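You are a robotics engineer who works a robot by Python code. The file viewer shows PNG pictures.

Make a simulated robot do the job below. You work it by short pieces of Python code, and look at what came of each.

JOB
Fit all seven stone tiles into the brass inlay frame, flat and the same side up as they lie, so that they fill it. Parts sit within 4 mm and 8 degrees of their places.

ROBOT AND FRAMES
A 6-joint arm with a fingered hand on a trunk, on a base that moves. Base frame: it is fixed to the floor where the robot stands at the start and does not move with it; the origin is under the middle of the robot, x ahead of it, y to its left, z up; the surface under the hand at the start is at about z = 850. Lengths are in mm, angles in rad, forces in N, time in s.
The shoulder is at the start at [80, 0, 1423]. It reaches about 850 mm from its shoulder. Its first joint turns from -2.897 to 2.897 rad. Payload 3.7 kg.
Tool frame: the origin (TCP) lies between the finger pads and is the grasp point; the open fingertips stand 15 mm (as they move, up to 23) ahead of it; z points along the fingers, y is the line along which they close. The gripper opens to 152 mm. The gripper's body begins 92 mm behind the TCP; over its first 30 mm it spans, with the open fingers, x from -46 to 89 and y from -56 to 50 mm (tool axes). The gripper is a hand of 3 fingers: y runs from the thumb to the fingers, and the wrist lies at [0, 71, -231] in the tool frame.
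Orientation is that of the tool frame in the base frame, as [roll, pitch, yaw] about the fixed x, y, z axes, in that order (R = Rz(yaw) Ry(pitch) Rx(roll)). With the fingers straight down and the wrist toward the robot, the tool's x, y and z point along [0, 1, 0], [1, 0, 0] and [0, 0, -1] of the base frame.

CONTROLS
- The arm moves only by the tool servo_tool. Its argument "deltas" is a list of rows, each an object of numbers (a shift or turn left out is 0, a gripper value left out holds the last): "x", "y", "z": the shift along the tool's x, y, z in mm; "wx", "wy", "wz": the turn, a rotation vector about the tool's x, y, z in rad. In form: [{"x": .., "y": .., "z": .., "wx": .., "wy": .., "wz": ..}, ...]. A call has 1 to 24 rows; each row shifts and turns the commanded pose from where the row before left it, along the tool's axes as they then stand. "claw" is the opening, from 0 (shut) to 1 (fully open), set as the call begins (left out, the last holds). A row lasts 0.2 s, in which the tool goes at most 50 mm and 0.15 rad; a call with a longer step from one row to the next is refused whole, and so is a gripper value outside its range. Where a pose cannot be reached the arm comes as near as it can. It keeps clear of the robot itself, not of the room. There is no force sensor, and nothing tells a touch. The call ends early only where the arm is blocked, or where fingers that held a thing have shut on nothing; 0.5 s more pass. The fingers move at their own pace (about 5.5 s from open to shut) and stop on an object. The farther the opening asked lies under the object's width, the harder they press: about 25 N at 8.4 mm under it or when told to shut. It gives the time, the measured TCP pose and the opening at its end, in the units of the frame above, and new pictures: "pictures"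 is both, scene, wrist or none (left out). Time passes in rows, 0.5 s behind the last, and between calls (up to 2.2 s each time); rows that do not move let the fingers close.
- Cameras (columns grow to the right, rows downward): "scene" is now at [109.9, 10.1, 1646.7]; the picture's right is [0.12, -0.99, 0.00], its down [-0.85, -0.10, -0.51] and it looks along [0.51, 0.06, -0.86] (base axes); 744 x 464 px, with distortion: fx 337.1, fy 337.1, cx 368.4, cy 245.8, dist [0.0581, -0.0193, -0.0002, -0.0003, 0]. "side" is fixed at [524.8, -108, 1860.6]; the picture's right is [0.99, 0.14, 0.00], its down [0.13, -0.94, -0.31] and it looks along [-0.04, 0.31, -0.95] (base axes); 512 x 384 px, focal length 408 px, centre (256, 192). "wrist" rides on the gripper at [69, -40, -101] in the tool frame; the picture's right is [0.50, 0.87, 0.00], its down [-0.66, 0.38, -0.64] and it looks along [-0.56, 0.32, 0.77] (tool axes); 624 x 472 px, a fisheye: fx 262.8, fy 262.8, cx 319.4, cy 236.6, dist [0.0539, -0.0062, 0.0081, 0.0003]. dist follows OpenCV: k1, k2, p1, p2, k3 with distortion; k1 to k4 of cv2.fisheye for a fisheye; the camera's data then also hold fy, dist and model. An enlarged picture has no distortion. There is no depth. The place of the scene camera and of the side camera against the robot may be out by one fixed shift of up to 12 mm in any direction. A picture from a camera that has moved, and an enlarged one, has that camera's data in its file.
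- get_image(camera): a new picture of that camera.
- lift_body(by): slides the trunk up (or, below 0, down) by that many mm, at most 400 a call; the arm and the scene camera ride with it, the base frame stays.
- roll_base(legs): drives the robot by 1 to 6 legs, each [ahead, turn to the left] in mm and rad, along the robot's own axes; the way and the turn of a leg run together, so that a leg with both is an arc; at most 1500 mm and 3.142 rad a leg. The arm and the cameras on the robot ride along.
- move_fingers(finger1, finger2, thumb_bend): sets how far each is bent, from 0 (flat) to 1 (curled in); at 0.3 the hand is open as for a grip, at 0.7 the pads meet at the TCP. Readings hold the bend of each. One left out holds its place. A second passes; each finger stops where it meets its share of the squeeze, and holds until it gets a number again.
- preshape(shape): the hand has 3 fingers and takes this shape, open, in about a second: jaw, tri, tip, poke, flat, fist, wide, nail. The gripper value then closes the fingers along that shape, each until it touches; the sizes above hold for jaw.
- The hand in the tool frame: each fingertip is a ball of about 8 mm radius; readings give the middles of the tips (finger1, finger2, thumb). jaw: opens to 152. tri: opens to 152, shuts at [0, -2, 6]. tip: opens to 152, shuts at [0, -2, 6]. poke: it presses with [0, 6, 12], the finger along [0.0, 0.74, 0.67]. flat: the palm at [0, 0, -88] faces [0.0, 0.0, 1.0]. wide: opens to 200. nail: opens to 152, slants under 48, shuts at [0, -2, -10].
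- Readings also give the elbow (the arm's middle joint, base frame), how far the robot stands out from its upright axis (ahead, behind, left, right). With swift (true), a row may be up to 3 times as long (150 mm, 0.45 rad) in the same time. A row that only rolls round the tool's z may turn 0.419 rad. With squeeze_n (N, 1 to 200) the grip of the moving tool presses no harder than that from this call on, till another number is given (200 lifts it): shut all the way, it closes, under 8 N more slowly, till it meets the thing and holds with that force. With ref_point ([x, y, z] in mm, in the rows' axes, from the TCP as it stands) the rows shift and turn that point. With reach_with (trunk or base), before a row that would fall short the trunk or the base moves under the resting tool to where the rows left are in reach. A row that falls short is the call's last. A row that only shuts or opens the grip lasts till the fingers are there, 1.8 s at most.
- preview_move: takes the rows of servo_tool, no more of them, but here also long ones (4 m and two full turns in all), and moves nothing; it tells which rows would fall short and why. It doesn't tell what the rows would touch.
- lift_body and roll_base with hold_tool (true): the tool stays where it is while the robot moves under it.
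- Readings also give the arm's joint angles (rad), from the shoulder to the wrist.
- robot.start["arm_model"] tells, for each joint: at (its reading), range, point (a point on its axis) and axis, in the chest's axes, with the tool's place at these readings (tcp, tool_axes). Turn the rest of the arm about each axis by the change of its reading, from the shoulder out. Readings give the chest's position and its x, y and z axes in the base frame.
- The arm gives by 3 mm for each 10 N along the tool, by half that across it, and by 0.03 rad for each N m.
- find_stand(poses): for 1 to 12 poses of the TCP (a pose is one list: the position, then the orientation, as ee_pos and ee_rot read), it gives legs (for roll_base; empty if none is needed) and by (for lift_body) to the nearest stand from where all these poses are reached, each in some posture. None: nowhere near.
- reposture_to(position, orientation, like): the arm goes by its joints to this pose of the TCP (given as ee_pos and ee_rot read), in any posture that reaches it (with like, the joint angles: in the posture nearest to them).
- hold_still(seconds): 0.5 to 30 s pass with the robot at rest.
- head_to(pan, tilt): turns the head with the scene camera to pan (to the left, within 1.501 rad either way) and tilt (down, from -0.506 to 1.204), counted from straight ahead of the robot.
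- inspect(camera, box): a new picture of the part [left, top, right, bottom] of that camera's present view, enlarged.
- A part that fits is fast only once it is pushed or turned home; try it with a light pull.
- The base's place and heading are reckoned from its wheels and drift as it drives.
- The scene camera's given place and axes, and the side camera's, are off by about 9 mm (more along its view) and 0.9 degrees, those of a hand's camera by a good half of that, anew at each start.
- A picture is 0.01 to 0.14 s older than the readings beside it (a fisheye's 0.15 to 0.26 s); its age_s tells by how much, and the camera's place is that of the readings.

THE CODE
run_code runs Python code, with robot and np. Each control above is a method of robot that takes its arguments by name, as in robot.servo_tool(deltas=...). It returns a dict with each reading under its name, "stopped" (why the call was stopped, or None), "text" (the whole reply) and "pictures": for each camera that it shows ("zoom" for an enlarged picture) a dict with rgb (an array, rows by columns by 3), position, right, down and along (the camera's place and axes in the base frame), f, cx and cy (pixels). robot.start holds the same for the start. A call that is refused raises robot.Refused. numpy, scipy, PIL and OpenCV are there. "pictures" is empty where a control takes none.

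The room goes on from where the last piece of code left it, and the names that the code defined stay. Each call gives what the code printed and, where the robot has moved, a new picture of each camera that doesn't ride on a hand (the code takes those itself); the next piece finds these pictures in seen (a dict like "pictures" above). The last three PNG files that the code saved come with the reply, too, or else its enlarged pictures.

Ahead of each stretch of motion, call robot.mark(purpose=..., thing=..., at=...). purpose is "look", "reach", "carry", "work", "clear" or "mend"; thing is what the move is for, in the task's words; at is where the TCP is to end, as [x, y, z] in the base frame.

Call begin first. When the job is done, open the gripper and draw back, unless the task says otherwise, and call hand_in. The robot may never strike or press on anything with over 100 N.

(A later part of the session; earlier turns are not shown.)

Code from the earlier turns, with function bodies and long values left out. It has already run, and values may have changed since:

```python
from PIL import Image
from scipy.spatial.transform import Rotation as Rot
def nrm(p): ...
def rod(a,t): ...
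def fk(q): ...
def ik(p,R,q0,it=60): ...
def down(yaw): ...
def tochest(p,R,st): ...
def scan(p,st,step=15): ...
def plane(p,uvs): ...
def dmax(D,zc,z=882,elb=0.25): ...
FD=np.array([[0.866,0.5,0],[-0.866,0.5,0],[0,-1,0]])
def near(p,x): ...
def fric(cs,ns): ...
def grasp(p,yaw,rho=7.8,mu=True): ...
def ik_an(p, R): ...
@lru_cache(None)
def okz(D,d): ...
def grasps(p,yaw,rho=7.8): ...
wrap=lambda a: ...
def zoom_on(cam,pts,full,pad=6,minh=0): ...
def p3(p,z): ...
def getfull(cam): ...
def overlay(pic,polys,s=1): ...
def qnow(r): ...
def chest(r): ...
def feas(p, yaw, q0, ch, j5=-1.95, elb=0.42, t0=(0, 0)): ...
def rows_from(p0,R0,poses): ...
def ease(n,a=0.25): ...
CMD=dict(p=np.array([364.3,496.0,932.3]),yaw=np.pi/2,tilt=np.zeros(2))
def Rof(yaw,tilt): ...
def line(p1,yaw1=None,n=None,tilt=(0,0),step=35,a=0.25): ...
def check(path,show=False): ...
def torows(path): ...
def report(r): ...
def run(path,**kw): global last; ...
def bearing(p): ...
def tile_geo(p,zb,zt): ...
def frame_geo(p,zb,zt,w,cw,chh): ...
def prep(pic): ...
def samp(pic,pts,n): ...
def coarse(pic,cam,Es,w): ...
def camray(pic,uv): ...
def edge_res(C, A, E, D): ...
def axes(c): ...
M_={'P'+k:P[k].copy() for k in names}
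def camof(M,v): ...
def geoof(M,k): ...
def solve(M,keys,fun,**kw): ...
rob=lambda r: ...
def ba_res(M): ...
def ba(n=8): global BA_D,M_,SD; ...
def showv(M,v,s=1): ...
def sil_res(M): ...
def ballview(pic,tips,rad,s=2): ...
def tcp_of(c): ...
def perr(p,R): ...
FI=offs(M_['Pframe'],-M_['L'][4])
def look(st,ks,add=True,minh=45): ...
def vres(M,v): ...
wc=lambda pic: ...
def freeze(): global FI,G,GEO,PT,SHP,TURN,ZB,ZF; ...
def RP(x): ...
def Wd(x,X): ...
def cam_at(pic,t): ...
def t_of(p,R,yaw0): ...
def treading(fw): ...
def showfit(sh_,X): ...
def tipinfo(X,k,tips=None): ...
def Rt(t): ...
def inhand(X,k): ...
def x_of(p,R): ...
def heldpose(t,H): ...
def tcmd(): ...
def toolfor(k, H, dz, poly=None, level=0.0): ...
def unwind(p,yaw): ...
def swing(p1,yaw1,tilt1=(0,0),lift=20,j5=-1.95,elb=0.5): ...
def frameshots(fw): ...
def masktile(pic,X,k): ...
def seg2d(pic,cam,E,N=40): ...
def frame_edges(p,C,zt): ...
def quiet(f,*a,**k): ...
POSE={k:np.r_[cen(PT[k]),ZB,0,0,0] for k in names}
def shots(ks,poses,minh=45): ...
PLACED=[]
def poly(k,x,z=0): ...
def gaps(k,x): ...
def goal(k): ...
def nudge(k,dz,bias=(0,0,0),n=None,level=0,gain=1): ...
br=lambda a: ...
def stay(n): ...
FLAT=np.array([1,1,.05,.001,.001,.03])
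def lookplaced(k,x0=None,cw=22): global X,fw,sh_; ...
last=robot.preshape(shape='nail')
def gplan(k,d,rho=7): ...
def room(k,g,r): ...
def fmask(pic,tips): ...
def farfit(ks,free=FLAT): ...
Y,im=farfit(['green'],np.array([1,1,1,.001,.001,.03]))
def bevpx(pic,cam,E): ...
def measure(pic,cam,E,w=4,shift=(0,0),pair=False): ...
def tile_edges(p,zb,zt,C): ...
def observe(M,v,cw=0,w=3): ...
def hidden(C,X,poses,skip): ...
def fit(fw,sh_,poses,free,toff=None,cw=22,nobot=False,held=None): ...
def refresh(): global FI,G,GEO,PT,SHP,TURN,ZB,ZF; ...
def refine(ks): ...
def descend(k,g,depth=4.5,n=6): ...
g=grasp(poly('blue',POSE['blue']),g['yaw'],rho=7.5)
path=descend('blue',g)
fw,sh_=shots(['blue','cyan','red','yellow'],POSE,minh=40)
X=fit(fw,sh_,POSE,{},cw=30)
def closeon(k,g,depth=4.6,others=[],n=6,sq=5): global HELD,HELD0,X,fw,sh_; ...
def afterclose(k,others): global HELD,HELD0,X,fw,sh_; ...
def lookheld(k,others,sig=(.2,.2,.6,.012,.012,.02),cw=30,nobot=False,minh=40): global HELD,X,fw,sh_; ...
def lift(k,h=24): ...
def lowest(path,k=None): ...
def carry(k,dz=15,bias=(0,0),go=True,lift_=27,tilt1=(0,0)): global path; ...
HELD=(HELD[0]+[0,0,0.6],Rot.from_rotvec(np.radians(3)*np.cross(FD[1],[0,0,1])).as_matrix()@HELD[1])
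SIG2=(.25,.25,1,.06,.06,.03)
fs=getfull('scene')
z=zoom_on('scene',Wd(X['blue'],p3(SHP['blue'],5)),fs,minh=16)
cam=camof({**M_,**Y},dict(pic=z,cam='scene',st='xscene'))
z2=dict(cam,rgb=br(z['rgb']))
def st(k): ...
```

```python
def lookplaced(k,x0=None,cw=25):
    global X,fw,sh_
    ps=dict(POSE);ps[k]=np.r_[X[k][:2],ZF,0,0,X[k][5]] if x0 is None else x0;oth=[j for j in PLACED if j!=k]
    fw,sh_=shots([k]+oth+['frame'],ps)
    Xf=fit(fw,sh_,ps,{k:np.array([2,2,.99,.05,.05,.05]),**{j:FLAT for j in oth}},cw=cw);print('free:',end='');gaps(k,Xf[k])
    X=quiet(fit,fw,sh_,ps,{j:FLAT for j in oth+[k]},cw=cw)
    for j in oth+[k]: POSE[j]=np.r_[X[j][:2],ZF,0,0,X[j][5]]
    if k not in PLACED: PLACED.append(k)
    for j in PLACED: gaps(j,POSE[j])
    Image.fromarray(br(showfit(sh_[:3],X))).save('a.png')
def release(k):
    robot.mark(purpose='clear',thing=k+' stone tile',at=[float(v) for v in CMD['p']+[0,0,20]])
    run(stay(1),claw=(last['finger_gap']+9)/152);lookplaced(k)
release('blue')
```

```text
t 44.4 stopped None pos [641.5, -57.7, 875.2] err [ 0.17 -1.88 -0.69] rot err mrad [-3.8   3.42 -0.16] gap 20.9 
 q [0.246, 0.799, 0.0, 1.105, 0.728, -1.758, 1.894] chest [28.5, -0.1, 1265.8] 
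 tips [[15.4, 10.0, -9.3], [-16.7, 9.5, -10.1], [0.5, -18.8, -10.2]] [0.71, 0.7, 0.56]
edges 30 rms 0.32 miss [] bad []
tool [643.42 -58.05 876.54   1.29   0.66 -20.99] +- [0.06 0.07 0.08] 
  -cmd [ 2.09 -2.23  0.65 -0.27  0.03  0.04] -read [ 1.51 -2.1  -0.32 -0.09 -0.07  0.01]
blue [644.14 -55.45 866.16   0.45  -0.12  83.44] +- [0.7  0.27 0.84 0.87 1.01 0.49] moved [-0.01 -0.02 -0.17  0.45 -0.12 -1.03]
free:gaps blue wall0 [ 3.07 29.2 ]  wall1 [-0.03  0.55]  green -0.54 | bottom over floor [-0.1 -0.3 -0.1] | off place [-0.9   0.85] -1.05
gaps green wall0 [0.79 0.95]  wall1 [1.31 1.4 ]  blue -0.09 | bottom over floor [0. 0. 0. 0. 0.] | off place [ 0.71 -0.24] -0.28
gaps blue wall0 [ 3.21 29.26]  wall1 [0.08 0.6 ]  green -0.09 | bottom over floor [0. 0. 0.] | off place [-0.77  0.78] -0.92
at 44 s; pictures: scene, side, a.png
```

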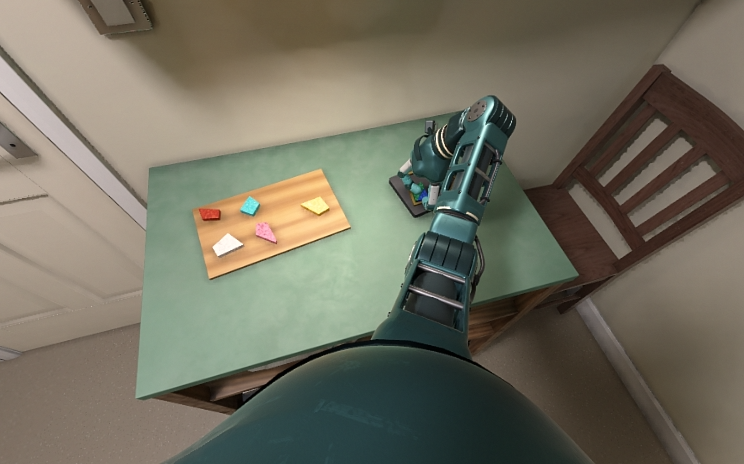

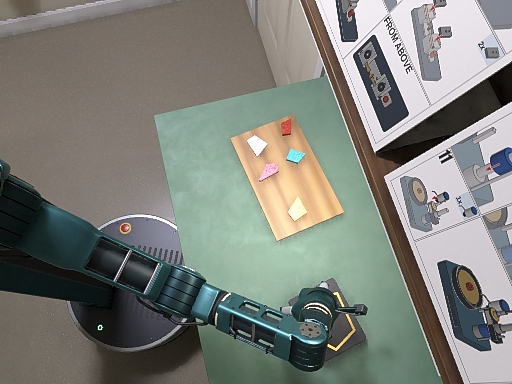

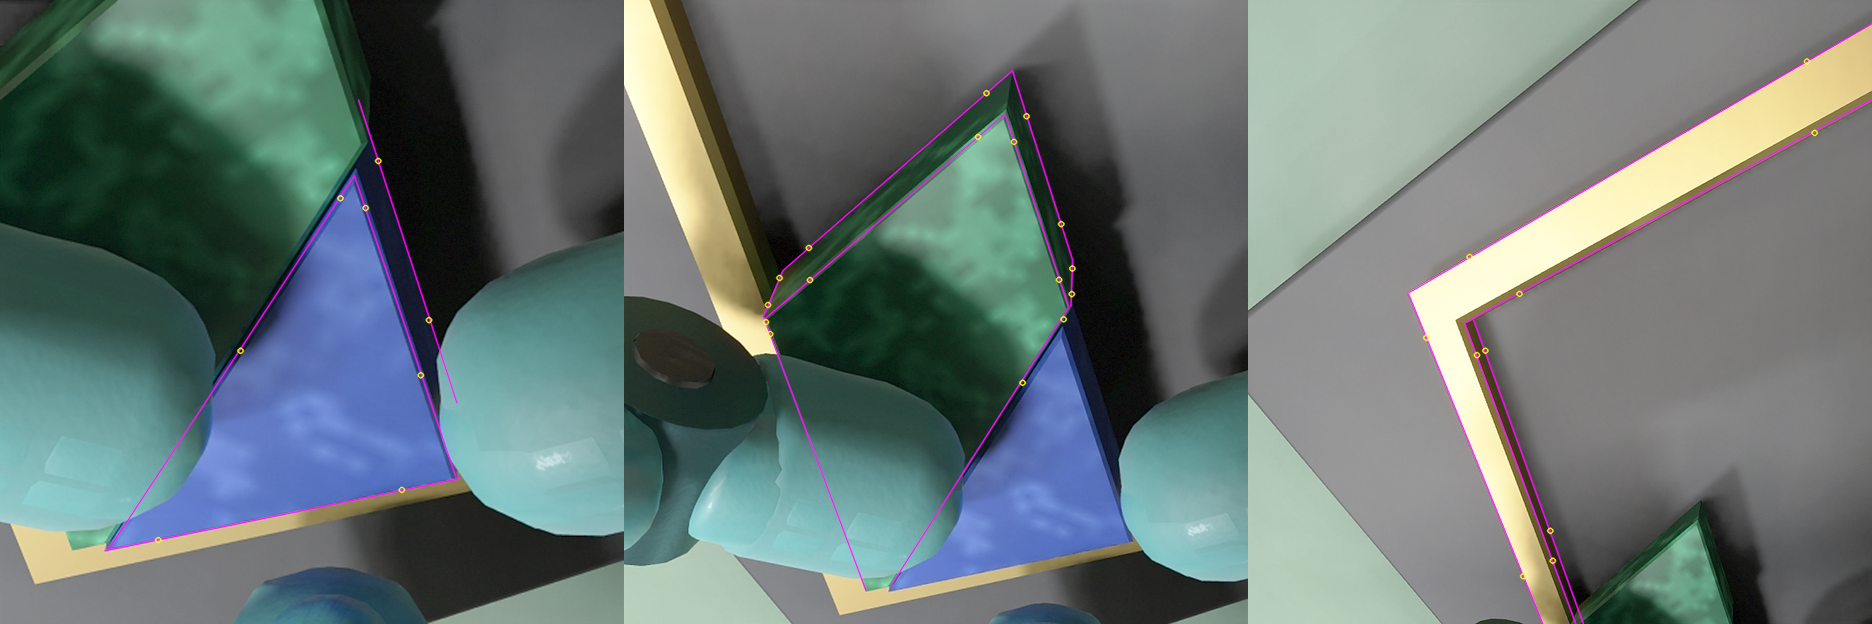

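```python
ERRB=np.array([0.2,-2.0,0.3])
def goto(k,d,open_,hz=16,go=True,rho=6.6,gg=None):
    global g,path
    g=gplan(k,d,rho=rho) if gg is None else gg;print({a:g[a] for a in('c','r','edges','corner','off','mu')});room(k,g,open_/2+8.2)
    sv=dict(CMD);up=[(CMD['p']+[0,0,z],CMD['yaw'],CMD['tilt']) for z in(3,10)];CMD['p']=up[-1][0]
    try: pa=swing(np.r_[g['c'],ZB+10+hz]-ERRB,g['yaw'],lift=16)
    finally: CMD.update(sv)
    path=up+pa;o=check(path);print('lowest',lowest(path).round())
    pv=robot.preview_move(deltas=torows(path[1::2]+path[-1:]))['text'];print(pv.split('\n')[0])
    if go and o[:,6].max()<1 and pv.startswith('every row'):
        robot.mark(purpose='reach',thing=k+' stone tile',at=[*map(float,g['c']),864]);run(path,claw=open_/152);return True
def lookboard(k,others,free={}):
    global X,fw,sh_
    fw,sh_=shots([k]+others,POSE,minh=40);X=fit(fw,sh_,POSE,free,cw=35);print('TCP under top',(ZB+10-X['t'][2]).round(2),'centre off',X['t'][:2]-g['c'])
    Image.fromarray(showfit(sh_[:3],X)).save('a.png')
if goto('yellow',30,46):
    lookboard('yellow',['cyan','pink','white','red','frame'],{'yellow':FLAT*[.3,.3,1,1,1,.3]})
    Y,im=farfit(PLACED);Image.fromarray(im).save('b.png')
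```

```text
{'c': array([589.56, 183.1 ]), 'r': np.float64(26.552276755060273), 'edges': [2, 0, 3], 'corner': array([12.85, 10.6 , 22.37]), 'off': array([ 22.95, -14.92, -15.77]), 'mu': 0.064453125}
room at r=31: [(np.float64(146.2), 'pink'), (np.float64(93.6), 'pink'), (np.float64(110.9), 'pink')] own [np.float64(10.9), np.float64(11.1), np.float64(11.1)]
rows 9
min [  -0.29    0.59    1.12    0.37   -1.78    1.9     0.   1001.16 1107.87  878.89    0.  ] 
max [   0.25    0.8     1.56    0.73   -1.55    2.65    0.04 1054.21 1132.02  901.27    1.68]
lowest [877. 884. 887. 896. 900. 900. 900. 899. 895. 886. 883.]
every row is in reach
t 47.1 stopped None pos [588.4, 183.0, 884.0] err [-0.96 -2.1  -0.19] rot err mrad [-0.8  -1.93 -1.72] gap 47.6 
 q [-0.288, 0.583, 0.0, 1.567, 0.372, -1.546, 2.649] chest [28.5, 0.1, 1265.8] 
 tips [[27.7, 16.6, -10.7], [-27.5, 16.7, -10.5], [-0.1, -31.3, -10.0]] [0.62, 0.62, 0.48]
edges 23 rms 0.46 miss [] bad []
tool [589.28 183.33 884.57  -0.07   0.03 -39.01] +- [0.26 0.14 0.25] 
  -cmd [-0.07 -1.76  0.37 -0.07  0.03 -0.03] -read [ 0.03 -1.39  0.08 -0.02  0.03  0.19]
yellow [588.13 184.7  858.49  -0.    -0.    -1.5 ] +- [0.2  0.14 0.05 0.06 0.06 0.22] moved [ 0.   -0.09 -0.   -0.   -0.   -0.05]
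TCP under top -16.07 centre off [-0.27  0.24]
gaps green wall0 [0.62 0.83]  wall1 [1.36 1.45]  blue 0.06 | bottom over floor [-0. -0. -0.  0. -0.] | off place [ 0.67 -0.11] -0.35
gaps blue wall0 [ 3.14 29.2 ]  wall1 [0.17 0.69]  green -0.19 | bottom over floor [-0. -0. -0.] | off place [-0.71  0.87] -0.92
at 47 s; pictures: scene, side, a.png
```

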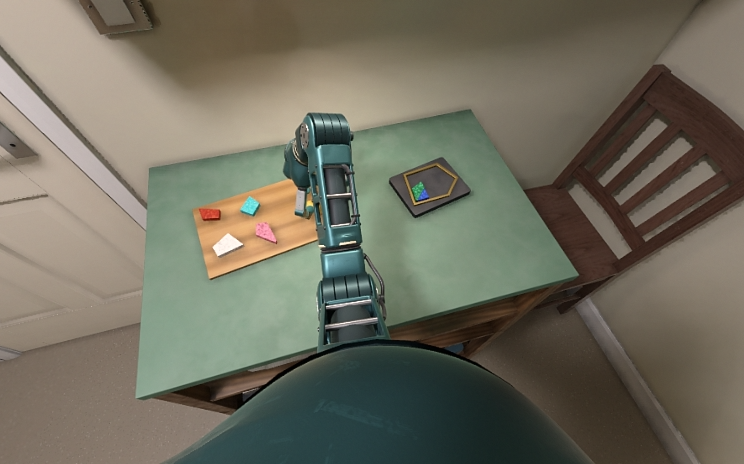

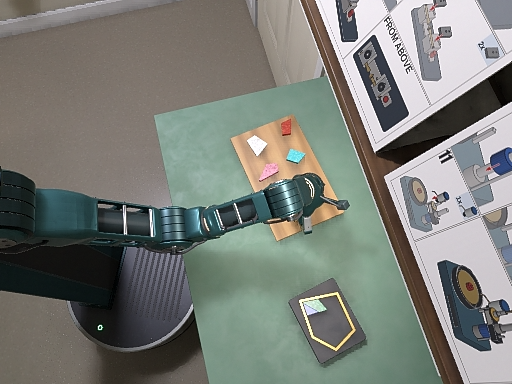

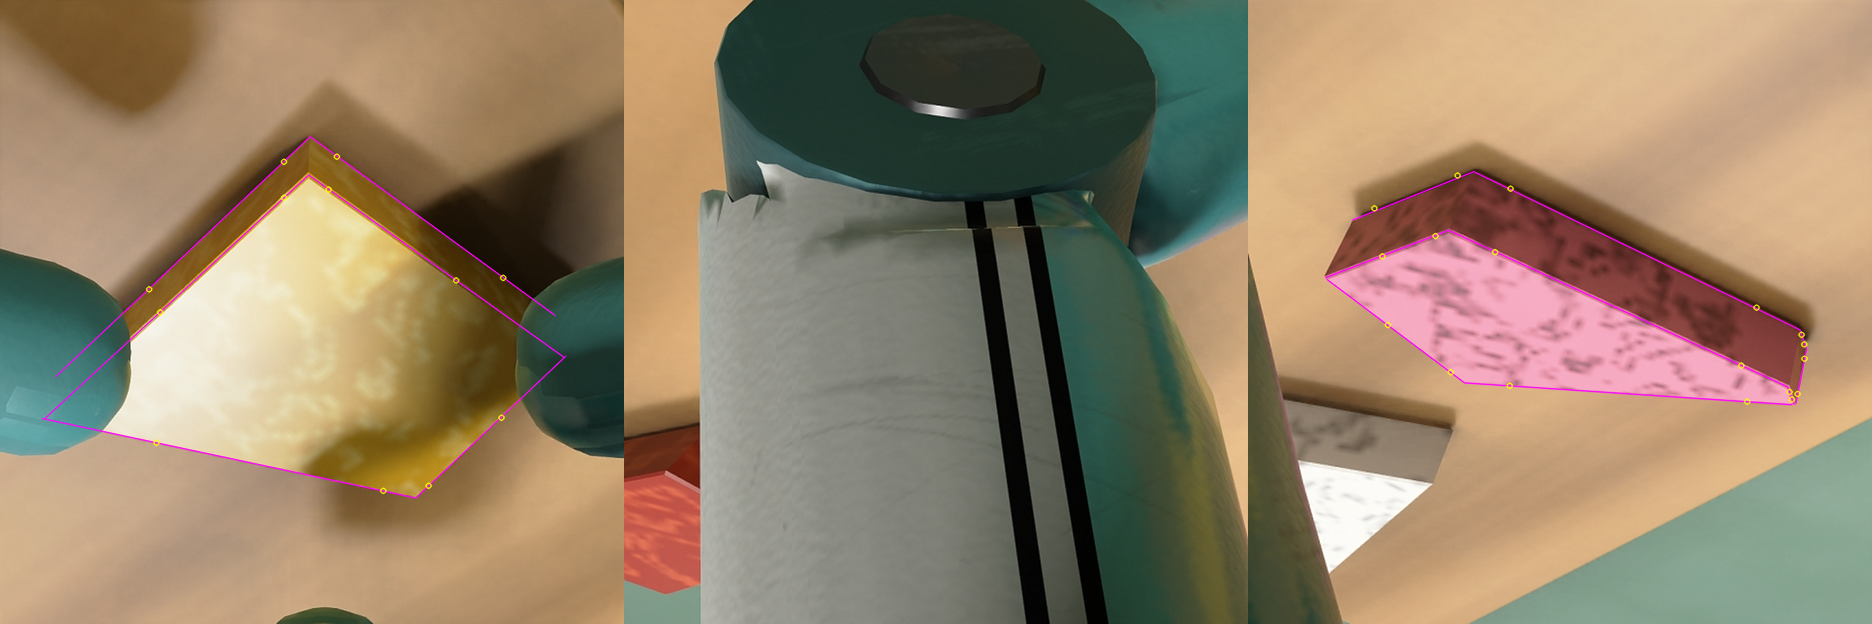

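```python
def pick(k,others,depth=4.6,sq=5):
    global g
    g=grasp(poly(k,POSE[k]),g['yaw'],rho=6.6,mu=False) if 'fixed' not in g else g
    run(descend(k,g,depth,n=4));lookboard(k,others)
    e=np.r_[g['c'],ZB+10-depth]-X['t'][:3]
    if np.abs(e).max()>2.5: print('NOT closing',e);return False
    path=line(CMD['p']+(e if np.abs(e).max()>0.5 else 0),n=1);path+=path[-1:]*4
    run(path,claw=0,squeeze_n=sq);afterclose(k,others);return True
pick('yellow',['pink','white'])
```

```text
move [  0.27  -0.24 -20.67   0.07  -0.03   0.03]
t 48.3 stopped None pos [589.2, 184.1, 863.3] err [-0.43 -0.76 -0.22] rot err mrad [-2.   -1.44 -2.25] gap 47.6 
 q [-0.286, 0.56, 0.0, 1.525, 0.375, -1.487, 2.623] chest [28.5, -0.0, 1265.8] 
 tips [[27.7, 16.6, -10.7], [-27.5, 16.7, -10.5], [-0.1, -31.3, -10.0]] [0.62, 0.62, 0.48]
edges 14 rms 0.34 miss [] bad []
tool [590.25 183.16 864.68  -0.06  -0.02 -38.94] +- [0.17 0.07 0.2 ] 
  -cmd [ 0.62 -1.71  1.16 -0.13  0.01  0.01] -read [-0.37  0.17  0.98 -0.09 -0.09  0.22]
TCP under top 3.81 centre off [0.69 0.06]
t 49.5 stopped None pos [588.7, 184.5, 861.4] err [-0.24 -0.3  -1.33] rot err mrad [-0.8  -1.93 -2.25] gap 35.8 
 q [-0.286, 0.557, 0.0, 1.527, 0.374, -1.485, 2.623] chest [28.4, -0.1, 1265.8] 
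 tips [[22.1, 13.0, -8.2], [-23.1, 13.2, -9.7], [-0.1, -27.5, -9.7]] [0.66, 0.66, 0.52]
edges 14 rms 0.13 miss [] bad []
tool [589.69 182.64 863.12  -0.02   0.   -39.02] +- [0.65 0.47 0.26] 
  -cmd [ 0.75 -2.16  0.39 -0.02  0.   -0.07] -read [-0.08 -1.81  0.57  0.04  0.03  0.08]
yellow [587.68 185.04 858.5   -0.02  -0.01  -1.9 ] +- [0.61 0.45 0.12 0.2  0.24 0.3 ] moved [-0.45  0.24  0.   -0.02 -0.01 -0.44]
  tip: edge 2 rho 6.66 corner 13.1 h 12.82  to top edge 7.23
  tip: edge 0 rho 5.81 corner 10.1 h 14.33  to top edge 7.24
  tip: edge 3 rho 7.53 corner 22.0 h 14.32  to top edge 8.68
TCP under top 5.371309687403482
in hand [-3.07 -0.6   4.62]
at 50 s; pictures: scene, side, a.png
```

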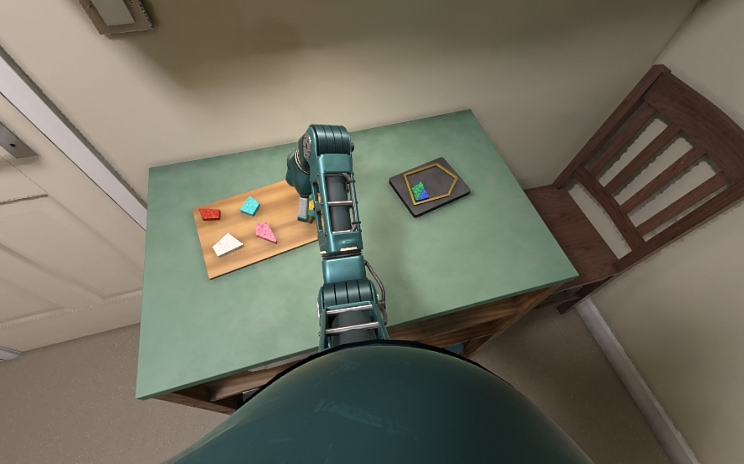

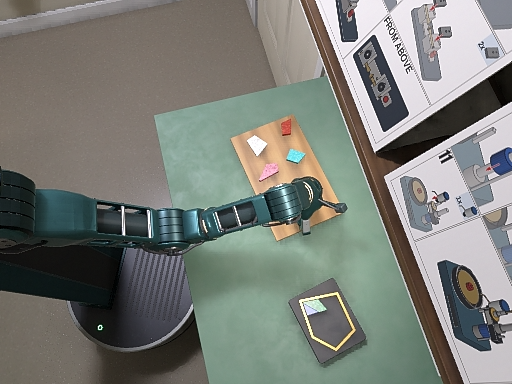

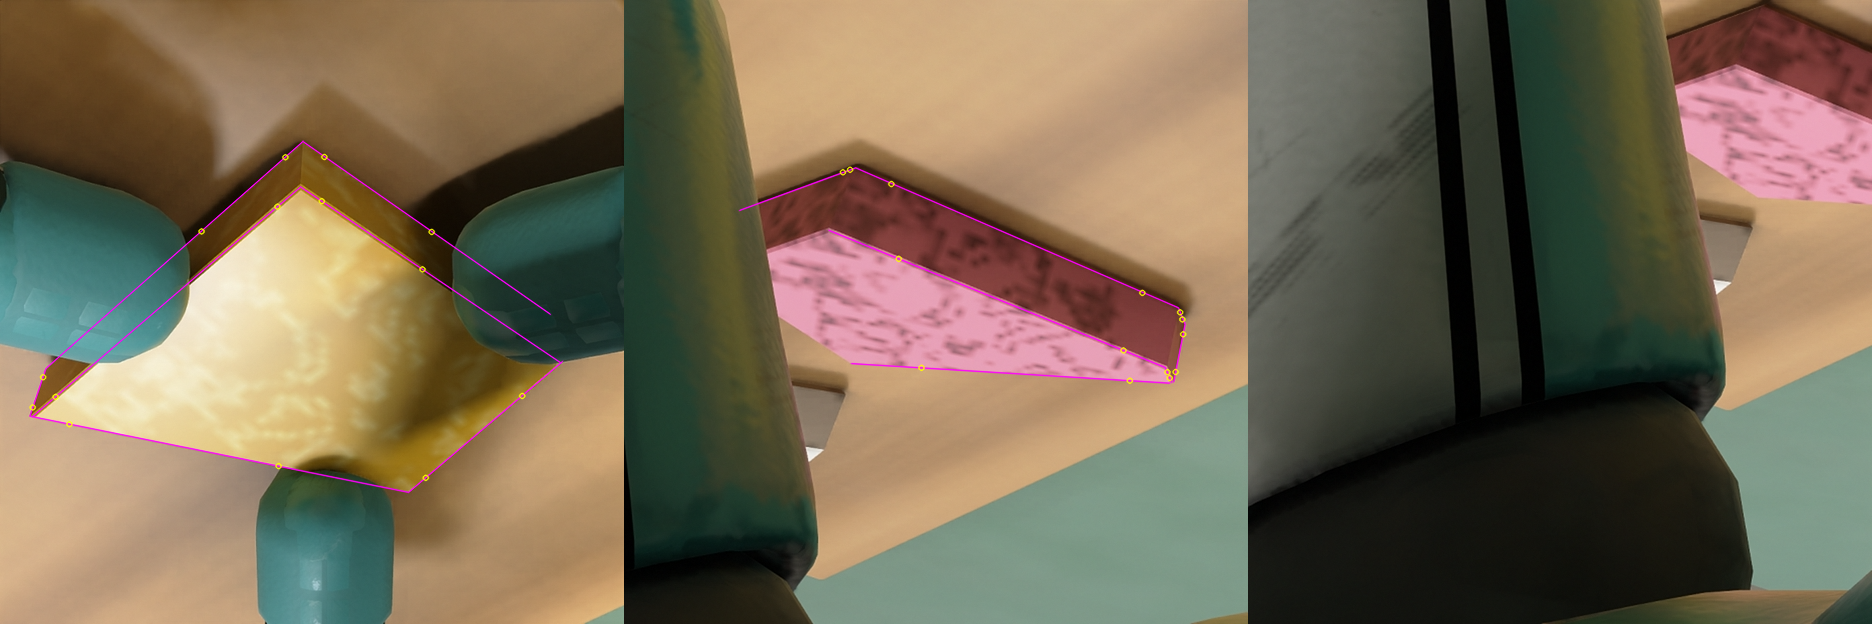

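```python
def liftcheck(k,others):
    lift(k);lookheld(k,others,sig=SIG2)
    return np.linalg.norm(HELD[0]-HELD0[0])<1.2 and Rot.from_matrix(HELD[1]@HELD0[1].T).magnitude()<0.06 and len(sh_[0]['obs'])>=3 and not last['stopped']
ERRF=np.array([0.5,-2.2,0.5])
if liftcheck('yellow',['pink','white']) and carry('yellow',dz=16,bias=(1.5,-1.5),lift_=32):
    lookheld('yellow',PLACED+['frame'],sig=SIG2);st('yellow')
    Image.fromarray(fw['rgb']).save('b.png')
```

```text
t 50.8 stopped None pos [588.8, 182.1, 886.1] err [-0.14 -2.7  -0.63] rot err mrad [ 0.76 -3.19 -2.25] gap 36.1 
 q [-0.284, 0.585, 0.0, 1.576, 0.374, -1.555, 2.649] chest [28.7, -0.0, 1265.7] 
 tips [[22.7, 13.0, -9.8], [-23.1, 13.2, -9.7], [-0.1, -27.5, -9.7]] [0.66, 0.66, 0.52]
edges 18 rms 0.36 miss [] bad []
tool [589.49 182.15 887.23   0.02  -0.02 -39.01] +- [0.43 0.33 0.46] 
  -cmd [ 0.55 -2.65  0.5   0.02 -0.02 -0.06] -read [-0.54 -0.11  0.12  0.02 -0.03  0.16]
yellow [587.39 184.53 882.58  -0.62   0.46  -1.68] +- [0.46 0.33 0.5  0.28 0.37 0.24] moved [-0.94  1.07  0.1  -0.62  0.47  0.38]
in hand [-3.13 -0.53  4.65] change since grip [-0.06  0.07  0.03] [-0.81  0.01 -0.22]
rows 34
min [  -0.28    0.61    0.5    -0.65   -1.95   -2.3     0.   1005.39 1117.11  886.48    0.  ] 
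max [   0.04    1.17    1.55    0.67   -1.51    2.62    0.02 1165.75 1157.42  918.64   24.1 ]
lowest [883. 889. 896. 901. 905. 908. 909. 909. 909. 908. 906. 904. 902. 900. 900. 899. 900. 901. 902. 903. 905. 906. 907. 907. 908. 908. 908. 907. 904. 900. 895.
 888. 882. 880.]
depth max 691.0 xy [(592, 184), (630, 160), (665, 126), (702, 89), (726, 58), (720, 25), (696, -12), (681, -50), (669, -81)]
every row is in reach
t 58.5 stopped None pos [667.3, -82.6, 887.4] err [-0.45 -0.11  0.92] rot err mrad [-0.62  1.99  0.46] gap 36.0 
 q [0.045, 0.789, 0.0, 1.173, -0.548, -1.513, -2.3] chest [28.6, -0.2, 1265.8] 
 tips [[22.2, 12.6, -8.9], [-23.1, 13.2, -9.7], [0.3, -27.5, -10.1]] [0.66, 0.66, 0.52]
edges 33 rms 0.29 miss [] bad []
tool [668.19 -84.72 887.94   0.04   0.27 213.65] +- [0.08 0.07 0.1 ] 
  -cmd [ 0.44 -2.23  1.46  0.04  0.27 -0.  ] -read [ 0.46 -0.37  1.18  0.05  0.09  0.03]
yellow [ 670.96  -83.34  883.32    1.4     1.07 -108.75] +- [0.14 0.18 0.22 0.35 0.27 0.21] moved [0.05 0.92 1.22 0.77 0.42 0.32]
in hand [-3.09 -0.4   4.61] change since grip [-0.02  0.19 -0.01] [-1.59 -0.11 -0.51]
blue shift [ 0.17 -0.13] -0.03
gaps yellow wall1 [0.91 1.06]  wall2 [ 3.39 31.1 ]  green 2.11  blue 3.26 | bottom over floor [16.1 17.6 17.8 16.6] | off place [ 1.32 -1.45] 0.28
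gaps green wall0 [0.71 0.89]  wall1 [1.4  1.49]  blue 0.08 | bottom over floor [0. 0. 0. 0. 0.] | off place [ 0.75 -0.15] -0.3
gaps blue wall0 [ 3.38 29.45]  wall1 [0.17 0.7 ]  green 0.08 | bottom over floor [0. 0. 0.] | off place [-0.6   0.65] -0.95
TCP over tops 11.62
at 58 s; pictures: scene, side, a.png, b.png
```

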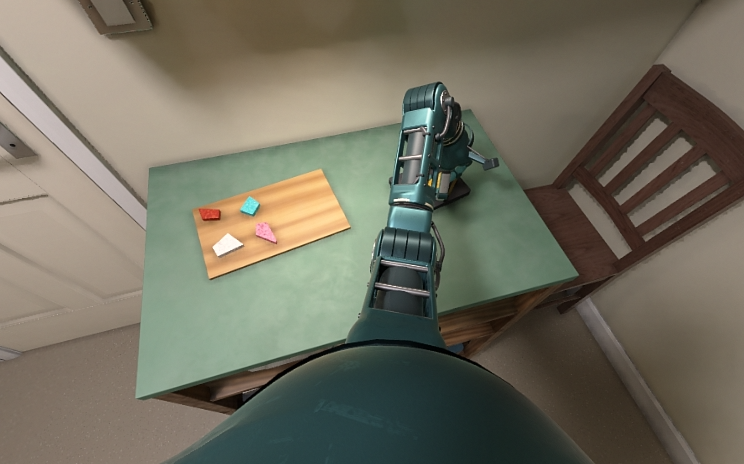

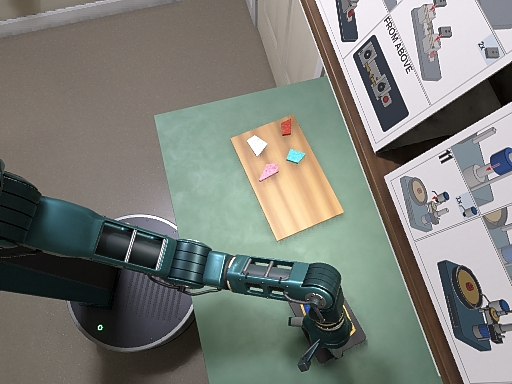

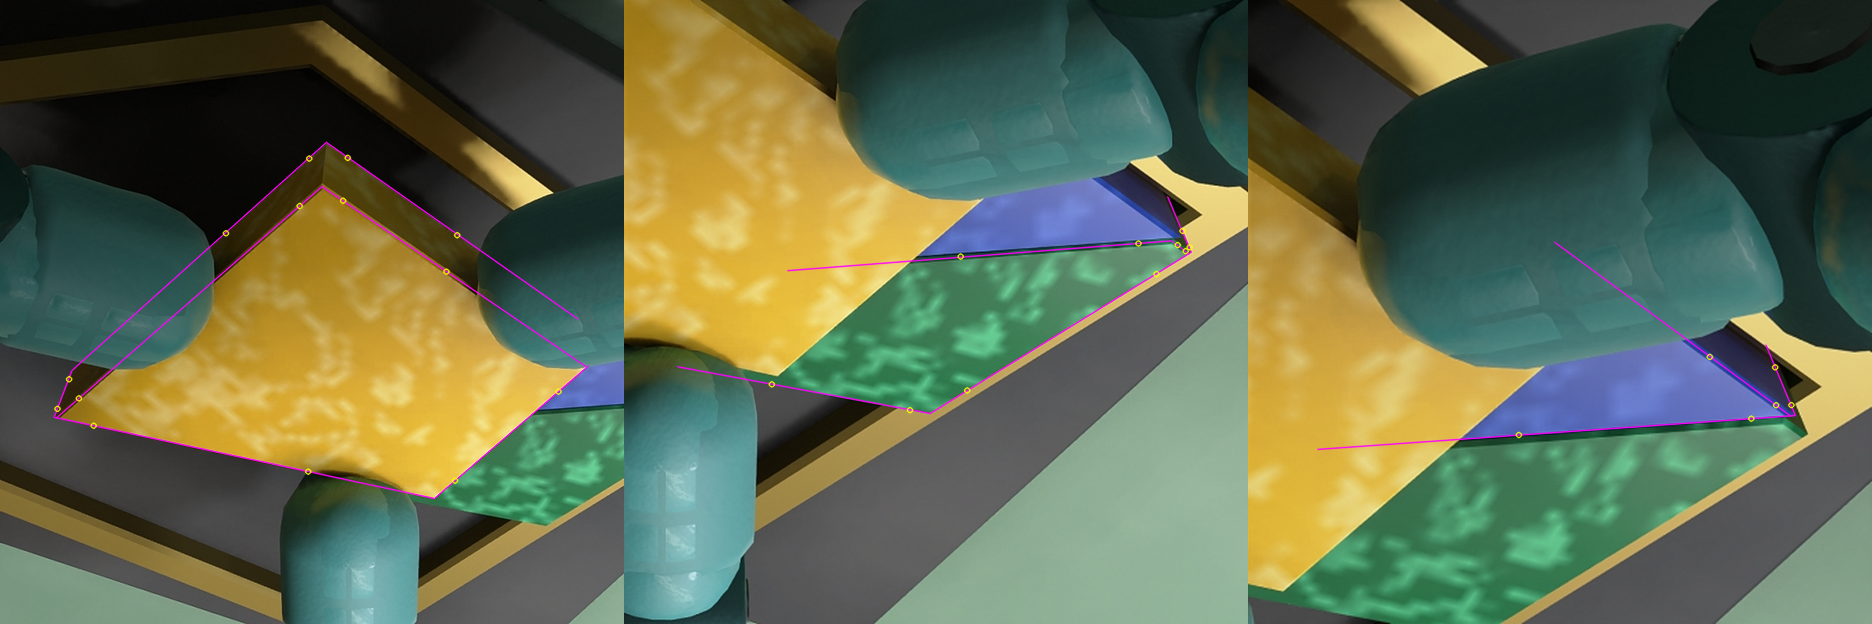

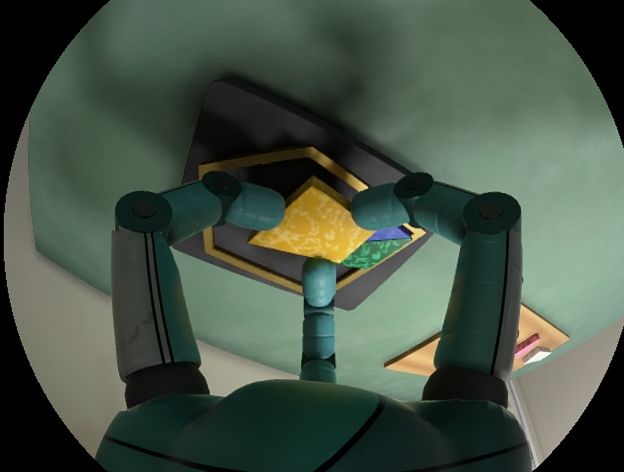

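```python
def fingerpts(extra=0):
    out=[]
    for i,t in enumerate(np.array(last['fingertips'])):
        t=np.r_[t[:2],-10]+FD[i]*extra;s=np.cross(FD[i],[0,0,1]);ax=FD[i]*0.961+[0,0,-0.276];o=[]
        for a in np.arange(0,23,2.):
            for u in np.arange(-8,8.1,1):
                for v in (np.arange(-8,1,1.) if a==0 else [0]):
                    if u*u+v*v<8.3**2: o.append(t+ax*a+s*u+FD[i]*v+[0,0,np.sqrt(8.3**2-u*u-v*v)*1.04])
        for a in np.arange(0,14,1.5):
            for u in(-5,-2.5,0,2.5,5): o.append(t-FD[i]*6.3+[0,0,10]+ax*a+s*u)
        out.append(np.array(o))
    return out
def inside(p,Y): return (((Y[:,None]-p)*nrm(p)).sum(2)<0).all(1)
def mindz(k,bias=(0,0),level=0):
    t=toolfor(k,HELD,0,level=level);t[:2]+=bias;o=[]
    for F in fingerpts():
        Y=F@Rt(t).T+t[:3];h=np.where(inside(M_['Pframe'],Y[:,:2])&~inside(FI,Y[:,:2]),M_['L'][3],ZF-1)
        for j in PLACED: h=np.where(inside(poly(j,POSE[j]),Y[:,:2]),ZF+10,h)
        o.append((h-Y[:,2]).max())
    print('least height of the tile, by finger',np.array(o));return max(o)
mindz('yellow')
run(nudge('yellow',3.6,bias=(1.4,-0.9,0),level=0.7));lookheld('yellow',PLACED+['frame'],sig=SIG2);st('yellow');mindz('yellow',(-0.4,0.4),0.7)
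```

```text
least height of the tile, by finger [-0.56  1.66 -5.61]
move [  0.01   0.64 -13.4 ] -0.28 [-0.98 -0.75]
t 60.0 stopped None pos [669.1, -82.6, 873.9] err [ 1.34 -0.75  0.82] rot err mrad [-0.92  4.85 -0.59] gap 36.0 
 q [0.038, 0.77, 0.0, 1.157, -0.567, -1.475, -2.272] chest [28.6, -0.1, 1265.8] 
 tips [[22.6, 12.7, -10.1], [-23.1, 13.2, -9.7], [0.1, -27.4, -10.0]] [0.66, 0.66, 0.52]
edges 36 rms 0.64 miss [] bad [('green', 'up', 4, [0.37, 0.14])]
tool [668.58 -84.7  874.64  -0.93  -0.41 213.49] +- [0.1  0.08 0.13] 
  -cmd [ 0.82 -2.85  1.57  0.05  0.34  0.12] -read [ 1.42 -0.78 -1.23  0.08  0.08  0.06]
yellow [ 671.41  -83.39  869.84    1.02    0.5  -108.91] +- [0.15 0.18 0.23 0.36 0.28 0.22] moved [ 1.11  0.44 -1.42  0.66  0.2   0.07]
in hand [-3.09 -0.39  4.8 ] change since grip [-0.02  0.21  0.17] [-2.14 -0.34 -0.52]
green shift [-0.23  0.17] -0.49
gaps yellow wall1 [1.34 1.39]  wall2 [ 3.49 31.28]  green 2.60  blue 3.67 | bottom over floor [3.1 4.  4.  3.2] | off place [ 1.76 -1.5 ] 0.13
gaps green wall0 [0.24 0.72]  wall1 [1.38 1.5 ]  blue 0.32 | bottom over floor [0. 0. 0. 0. 0.] | off place [0.53 0.02] -0.78
gaps blue wall0 [ 3.28 29.3 ]  wall1 [0.18 0.67]  green 0.32 | bottom over floor [0. 0. 0.] | off place [-0.65  0.76] -0.86
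TCP over tops -1.68
least height of the tile, by finger [-0.57  2.12 -6.33]
at 60 s; pictures: scene, side, a.png
```

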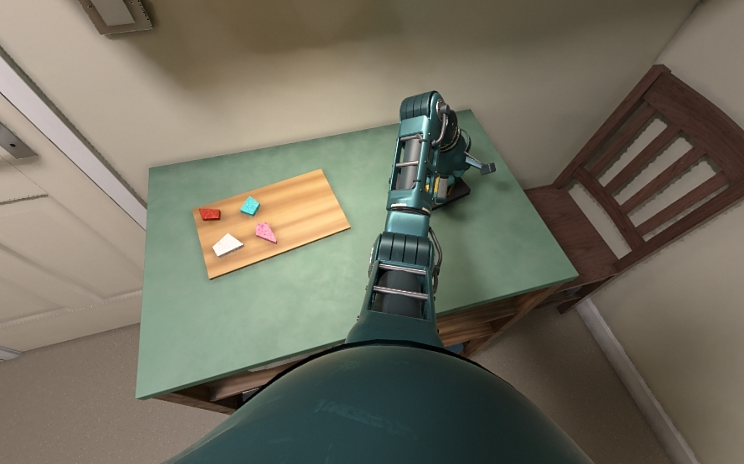

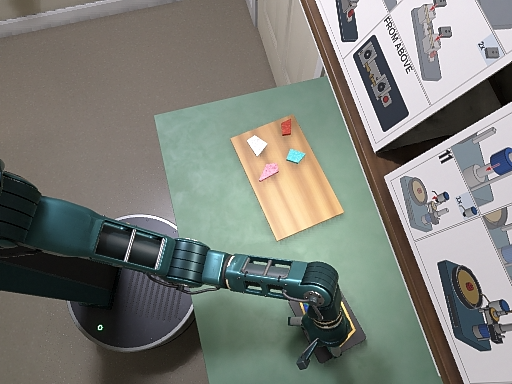

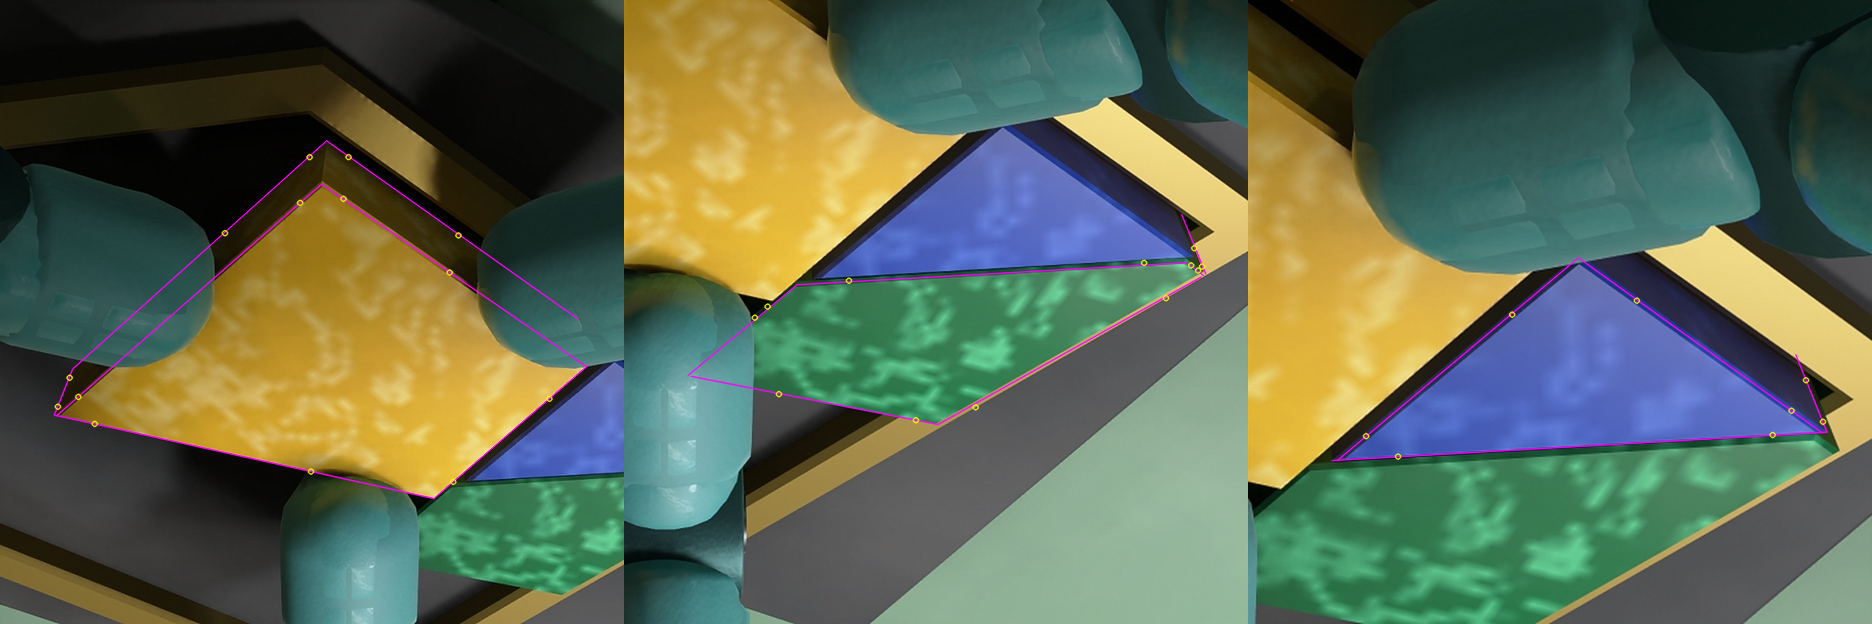

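```python
POSE['green']=Y['green'].copy()
run(nudge('yellow',2.5,bias=(-0.5,0.9,0)));lookheld('yellow',PLACED+['frame'],sig=SIG2);st('yellow')
```

```text
move [-2.27  2.41 -1.02] -0.13 [-0. -0.]
t 60.9 stopped None pos [666.3, -81.2, 872.8] err [ 0.81 -1.76  0.74] rot err mrad [0.16 3.22 1.69] gap 36.0 
 q [0.035, 0.759, 0.0, 1.171, -0.569, -1.48, -2.269] chest [28.5, -0.2, 1265.8] 
 tips [[22.6, 12.7, -10.1], [-23.1, 13.2, -9.7], [0.1, -27.4, -10.0]] [0.66, 0.66, 0.52]
edges 33 rms 0.29 miss [] bad []
tool [666.62 -82.24 873.43  -0.86  -0.49 213.45] +- [0.1  0.07 0.12] 
  -cmd [ 1.12 -2.8   1.37  0.12  0.26  0.2 ] -read [ 1.59 -1.65 -0.35  0.06  0.01  0.05]
yellow [ 669.43  -80.96  868.64    1.13    0.4  -108.94] +- [0.16 0.18 0.23 0.36 0.28 0.22] moved [ 1.27 -0.46 -0.35  0.1  -0.    0.05]
in hand [-3.06 -0.39  4.8 ] change since grip [0.01 0.2  0.18] [-2.16 -0.37 -0.52]
green shift [-0.65  0.59] 0.35
gaps yellow wall1 [0.67 0.69]  green 0.22  blue 0.61 | bottom over floor [1.9 2.8 2.7 1.9] | off place [-0.22  0.93] 0.09
gaps green wall0 [0.   0.01]  wall1 [0.96 1.04]  blue 0.25 | bottom over floor [0. 0. 0. 0. 0.] | off place [0.03 0.48] -0.0
gaps blue wall0 [ 3.31 29.29]  wall1 [0.21 0.67]  green 0.25 | bottom over floor [0. 0. 0.] | off place [-0.63  0.75] -0.79
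TCP over tops -2.89
at 61 s; pictures: scene, side, a.png
```

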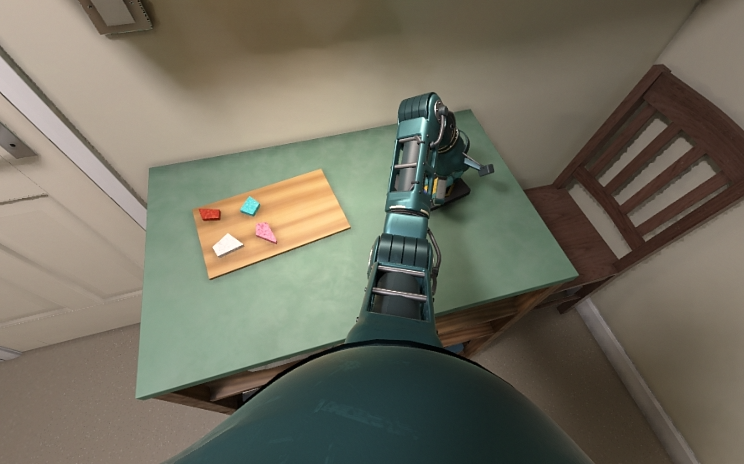

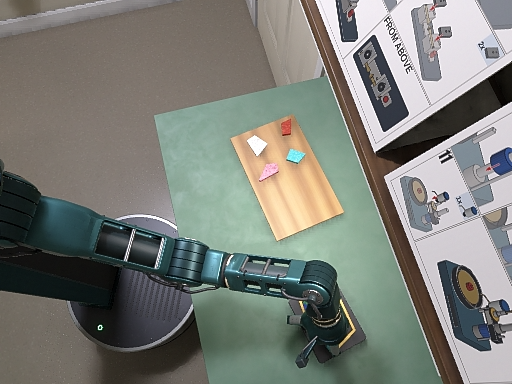

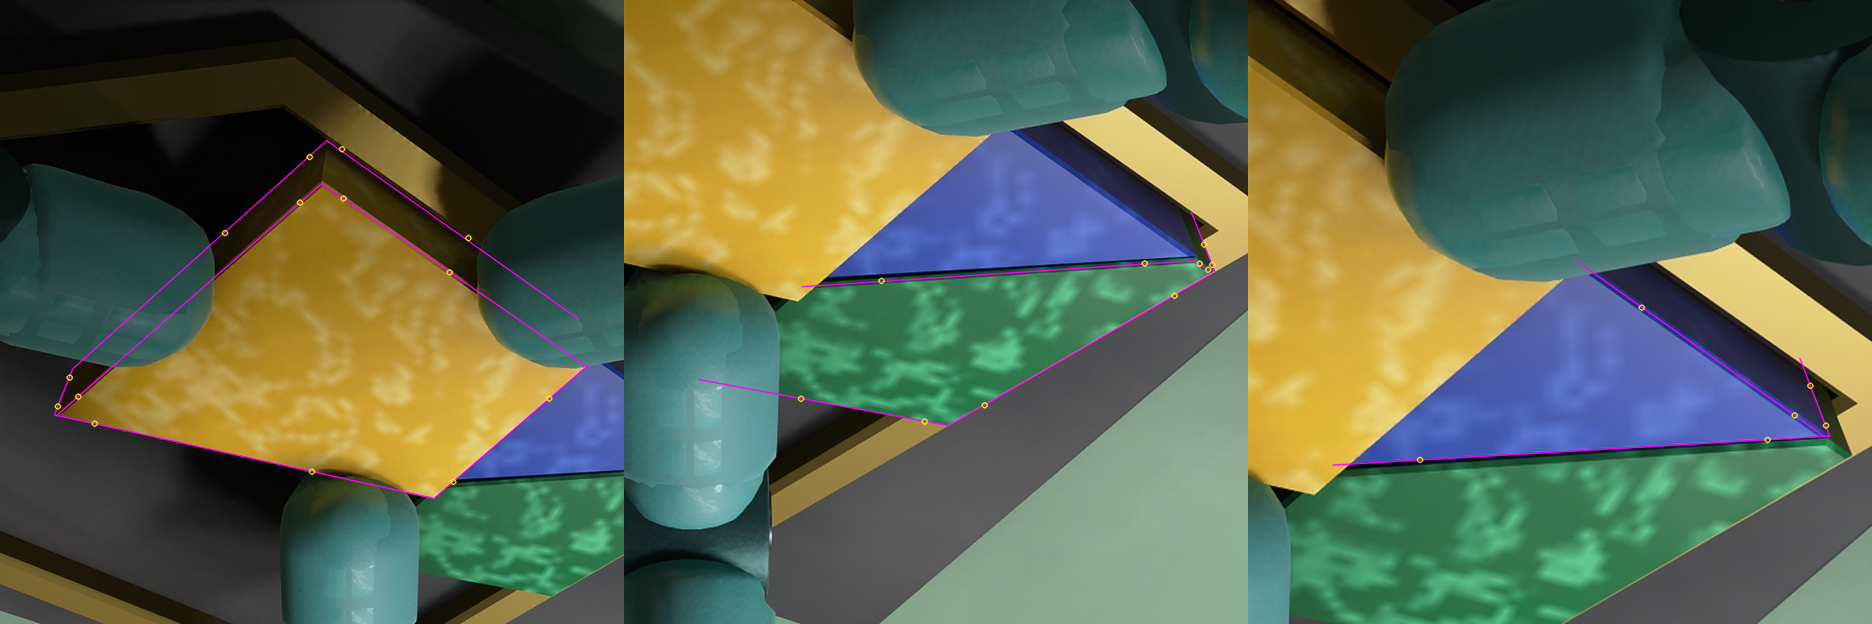

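```python
def release(k,by=8,rise=0):
    robot.mark(purpose='clear',thing=k+' stone tile',at=[float(v) for v in CMD['p']+[0,0,10]])
    run([(CMD['p']+[0,0,rise],CMD['yaw'],CMD['tilt'])],claw=(last['finger_gap']+by)/152);lookplaced(k)
release('yellow',by=6.5,rise=1.0)
```

```text
t 62.2 stopped None pos [664.3, -81.2, 873.0] err [-1.19 -1.76 -0.06] rot err mrad [-0.1   5.44  1.69] gap 41.6 
 q [0.035, 0.757, 0.0, 1.176, -0.569, -1.484, -2.272] chest [28.5, -0.4, 1265.8] 
 tips [[24.6, 15.2, -8.8], [-25.0, 14.4, -10.4], [0.2, -29.4, -9.7]] [0.63, 0.64, 0.5]
edges 34 rms 0.55 miss [] bad []
tool [665.6  -82.84 873.36  -0.85  -0.45 213.42] +- [0.11 0.09 0.14] 
  -cmd [ 0.11 -3.4   0.3   0.13  0.3   0.18] -read [-0.2  -1.43 -0.61  0.04  0.12 -0.01]
yellow [ 668.85  -81.1   866.44    0.05   -0.08 -108.88] +- [0.19 0.25 0.31 0.37 0.31 0.24] moved [-0.57 -0.14  0.11  0.05 -0.08  0.06]
free:gaps yellow wall1 [0.07 0.13]  green 0.43  blue 0.46 | bottom over floor [0.2 0.1 0.1 0.1] | off place [-0.79  0.79] 0.15
gaps green wall0 [0.12 0.24]  wall1 [1.14 1.21]  blue 0.91  yellow 0.44 | bottom over floor [0. 0. 0. 0. 0.] | off place [0.3  0.42] 0.16
gaps blue wall1 [0.17 0.27]  green 0.91  yellow -0.10 | bottom over floor [0. 0. 0.] | off place [-0.49  0.18] 0.31
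gaps yellow wall1 [0.12 0.2 ]  green 0.44  blue -0.10 | bottom over floor [0. 0. 0. 0.] | off place [-0.75  0.85] 0.16
at 62 s; pictures: scene, side, a.png
```

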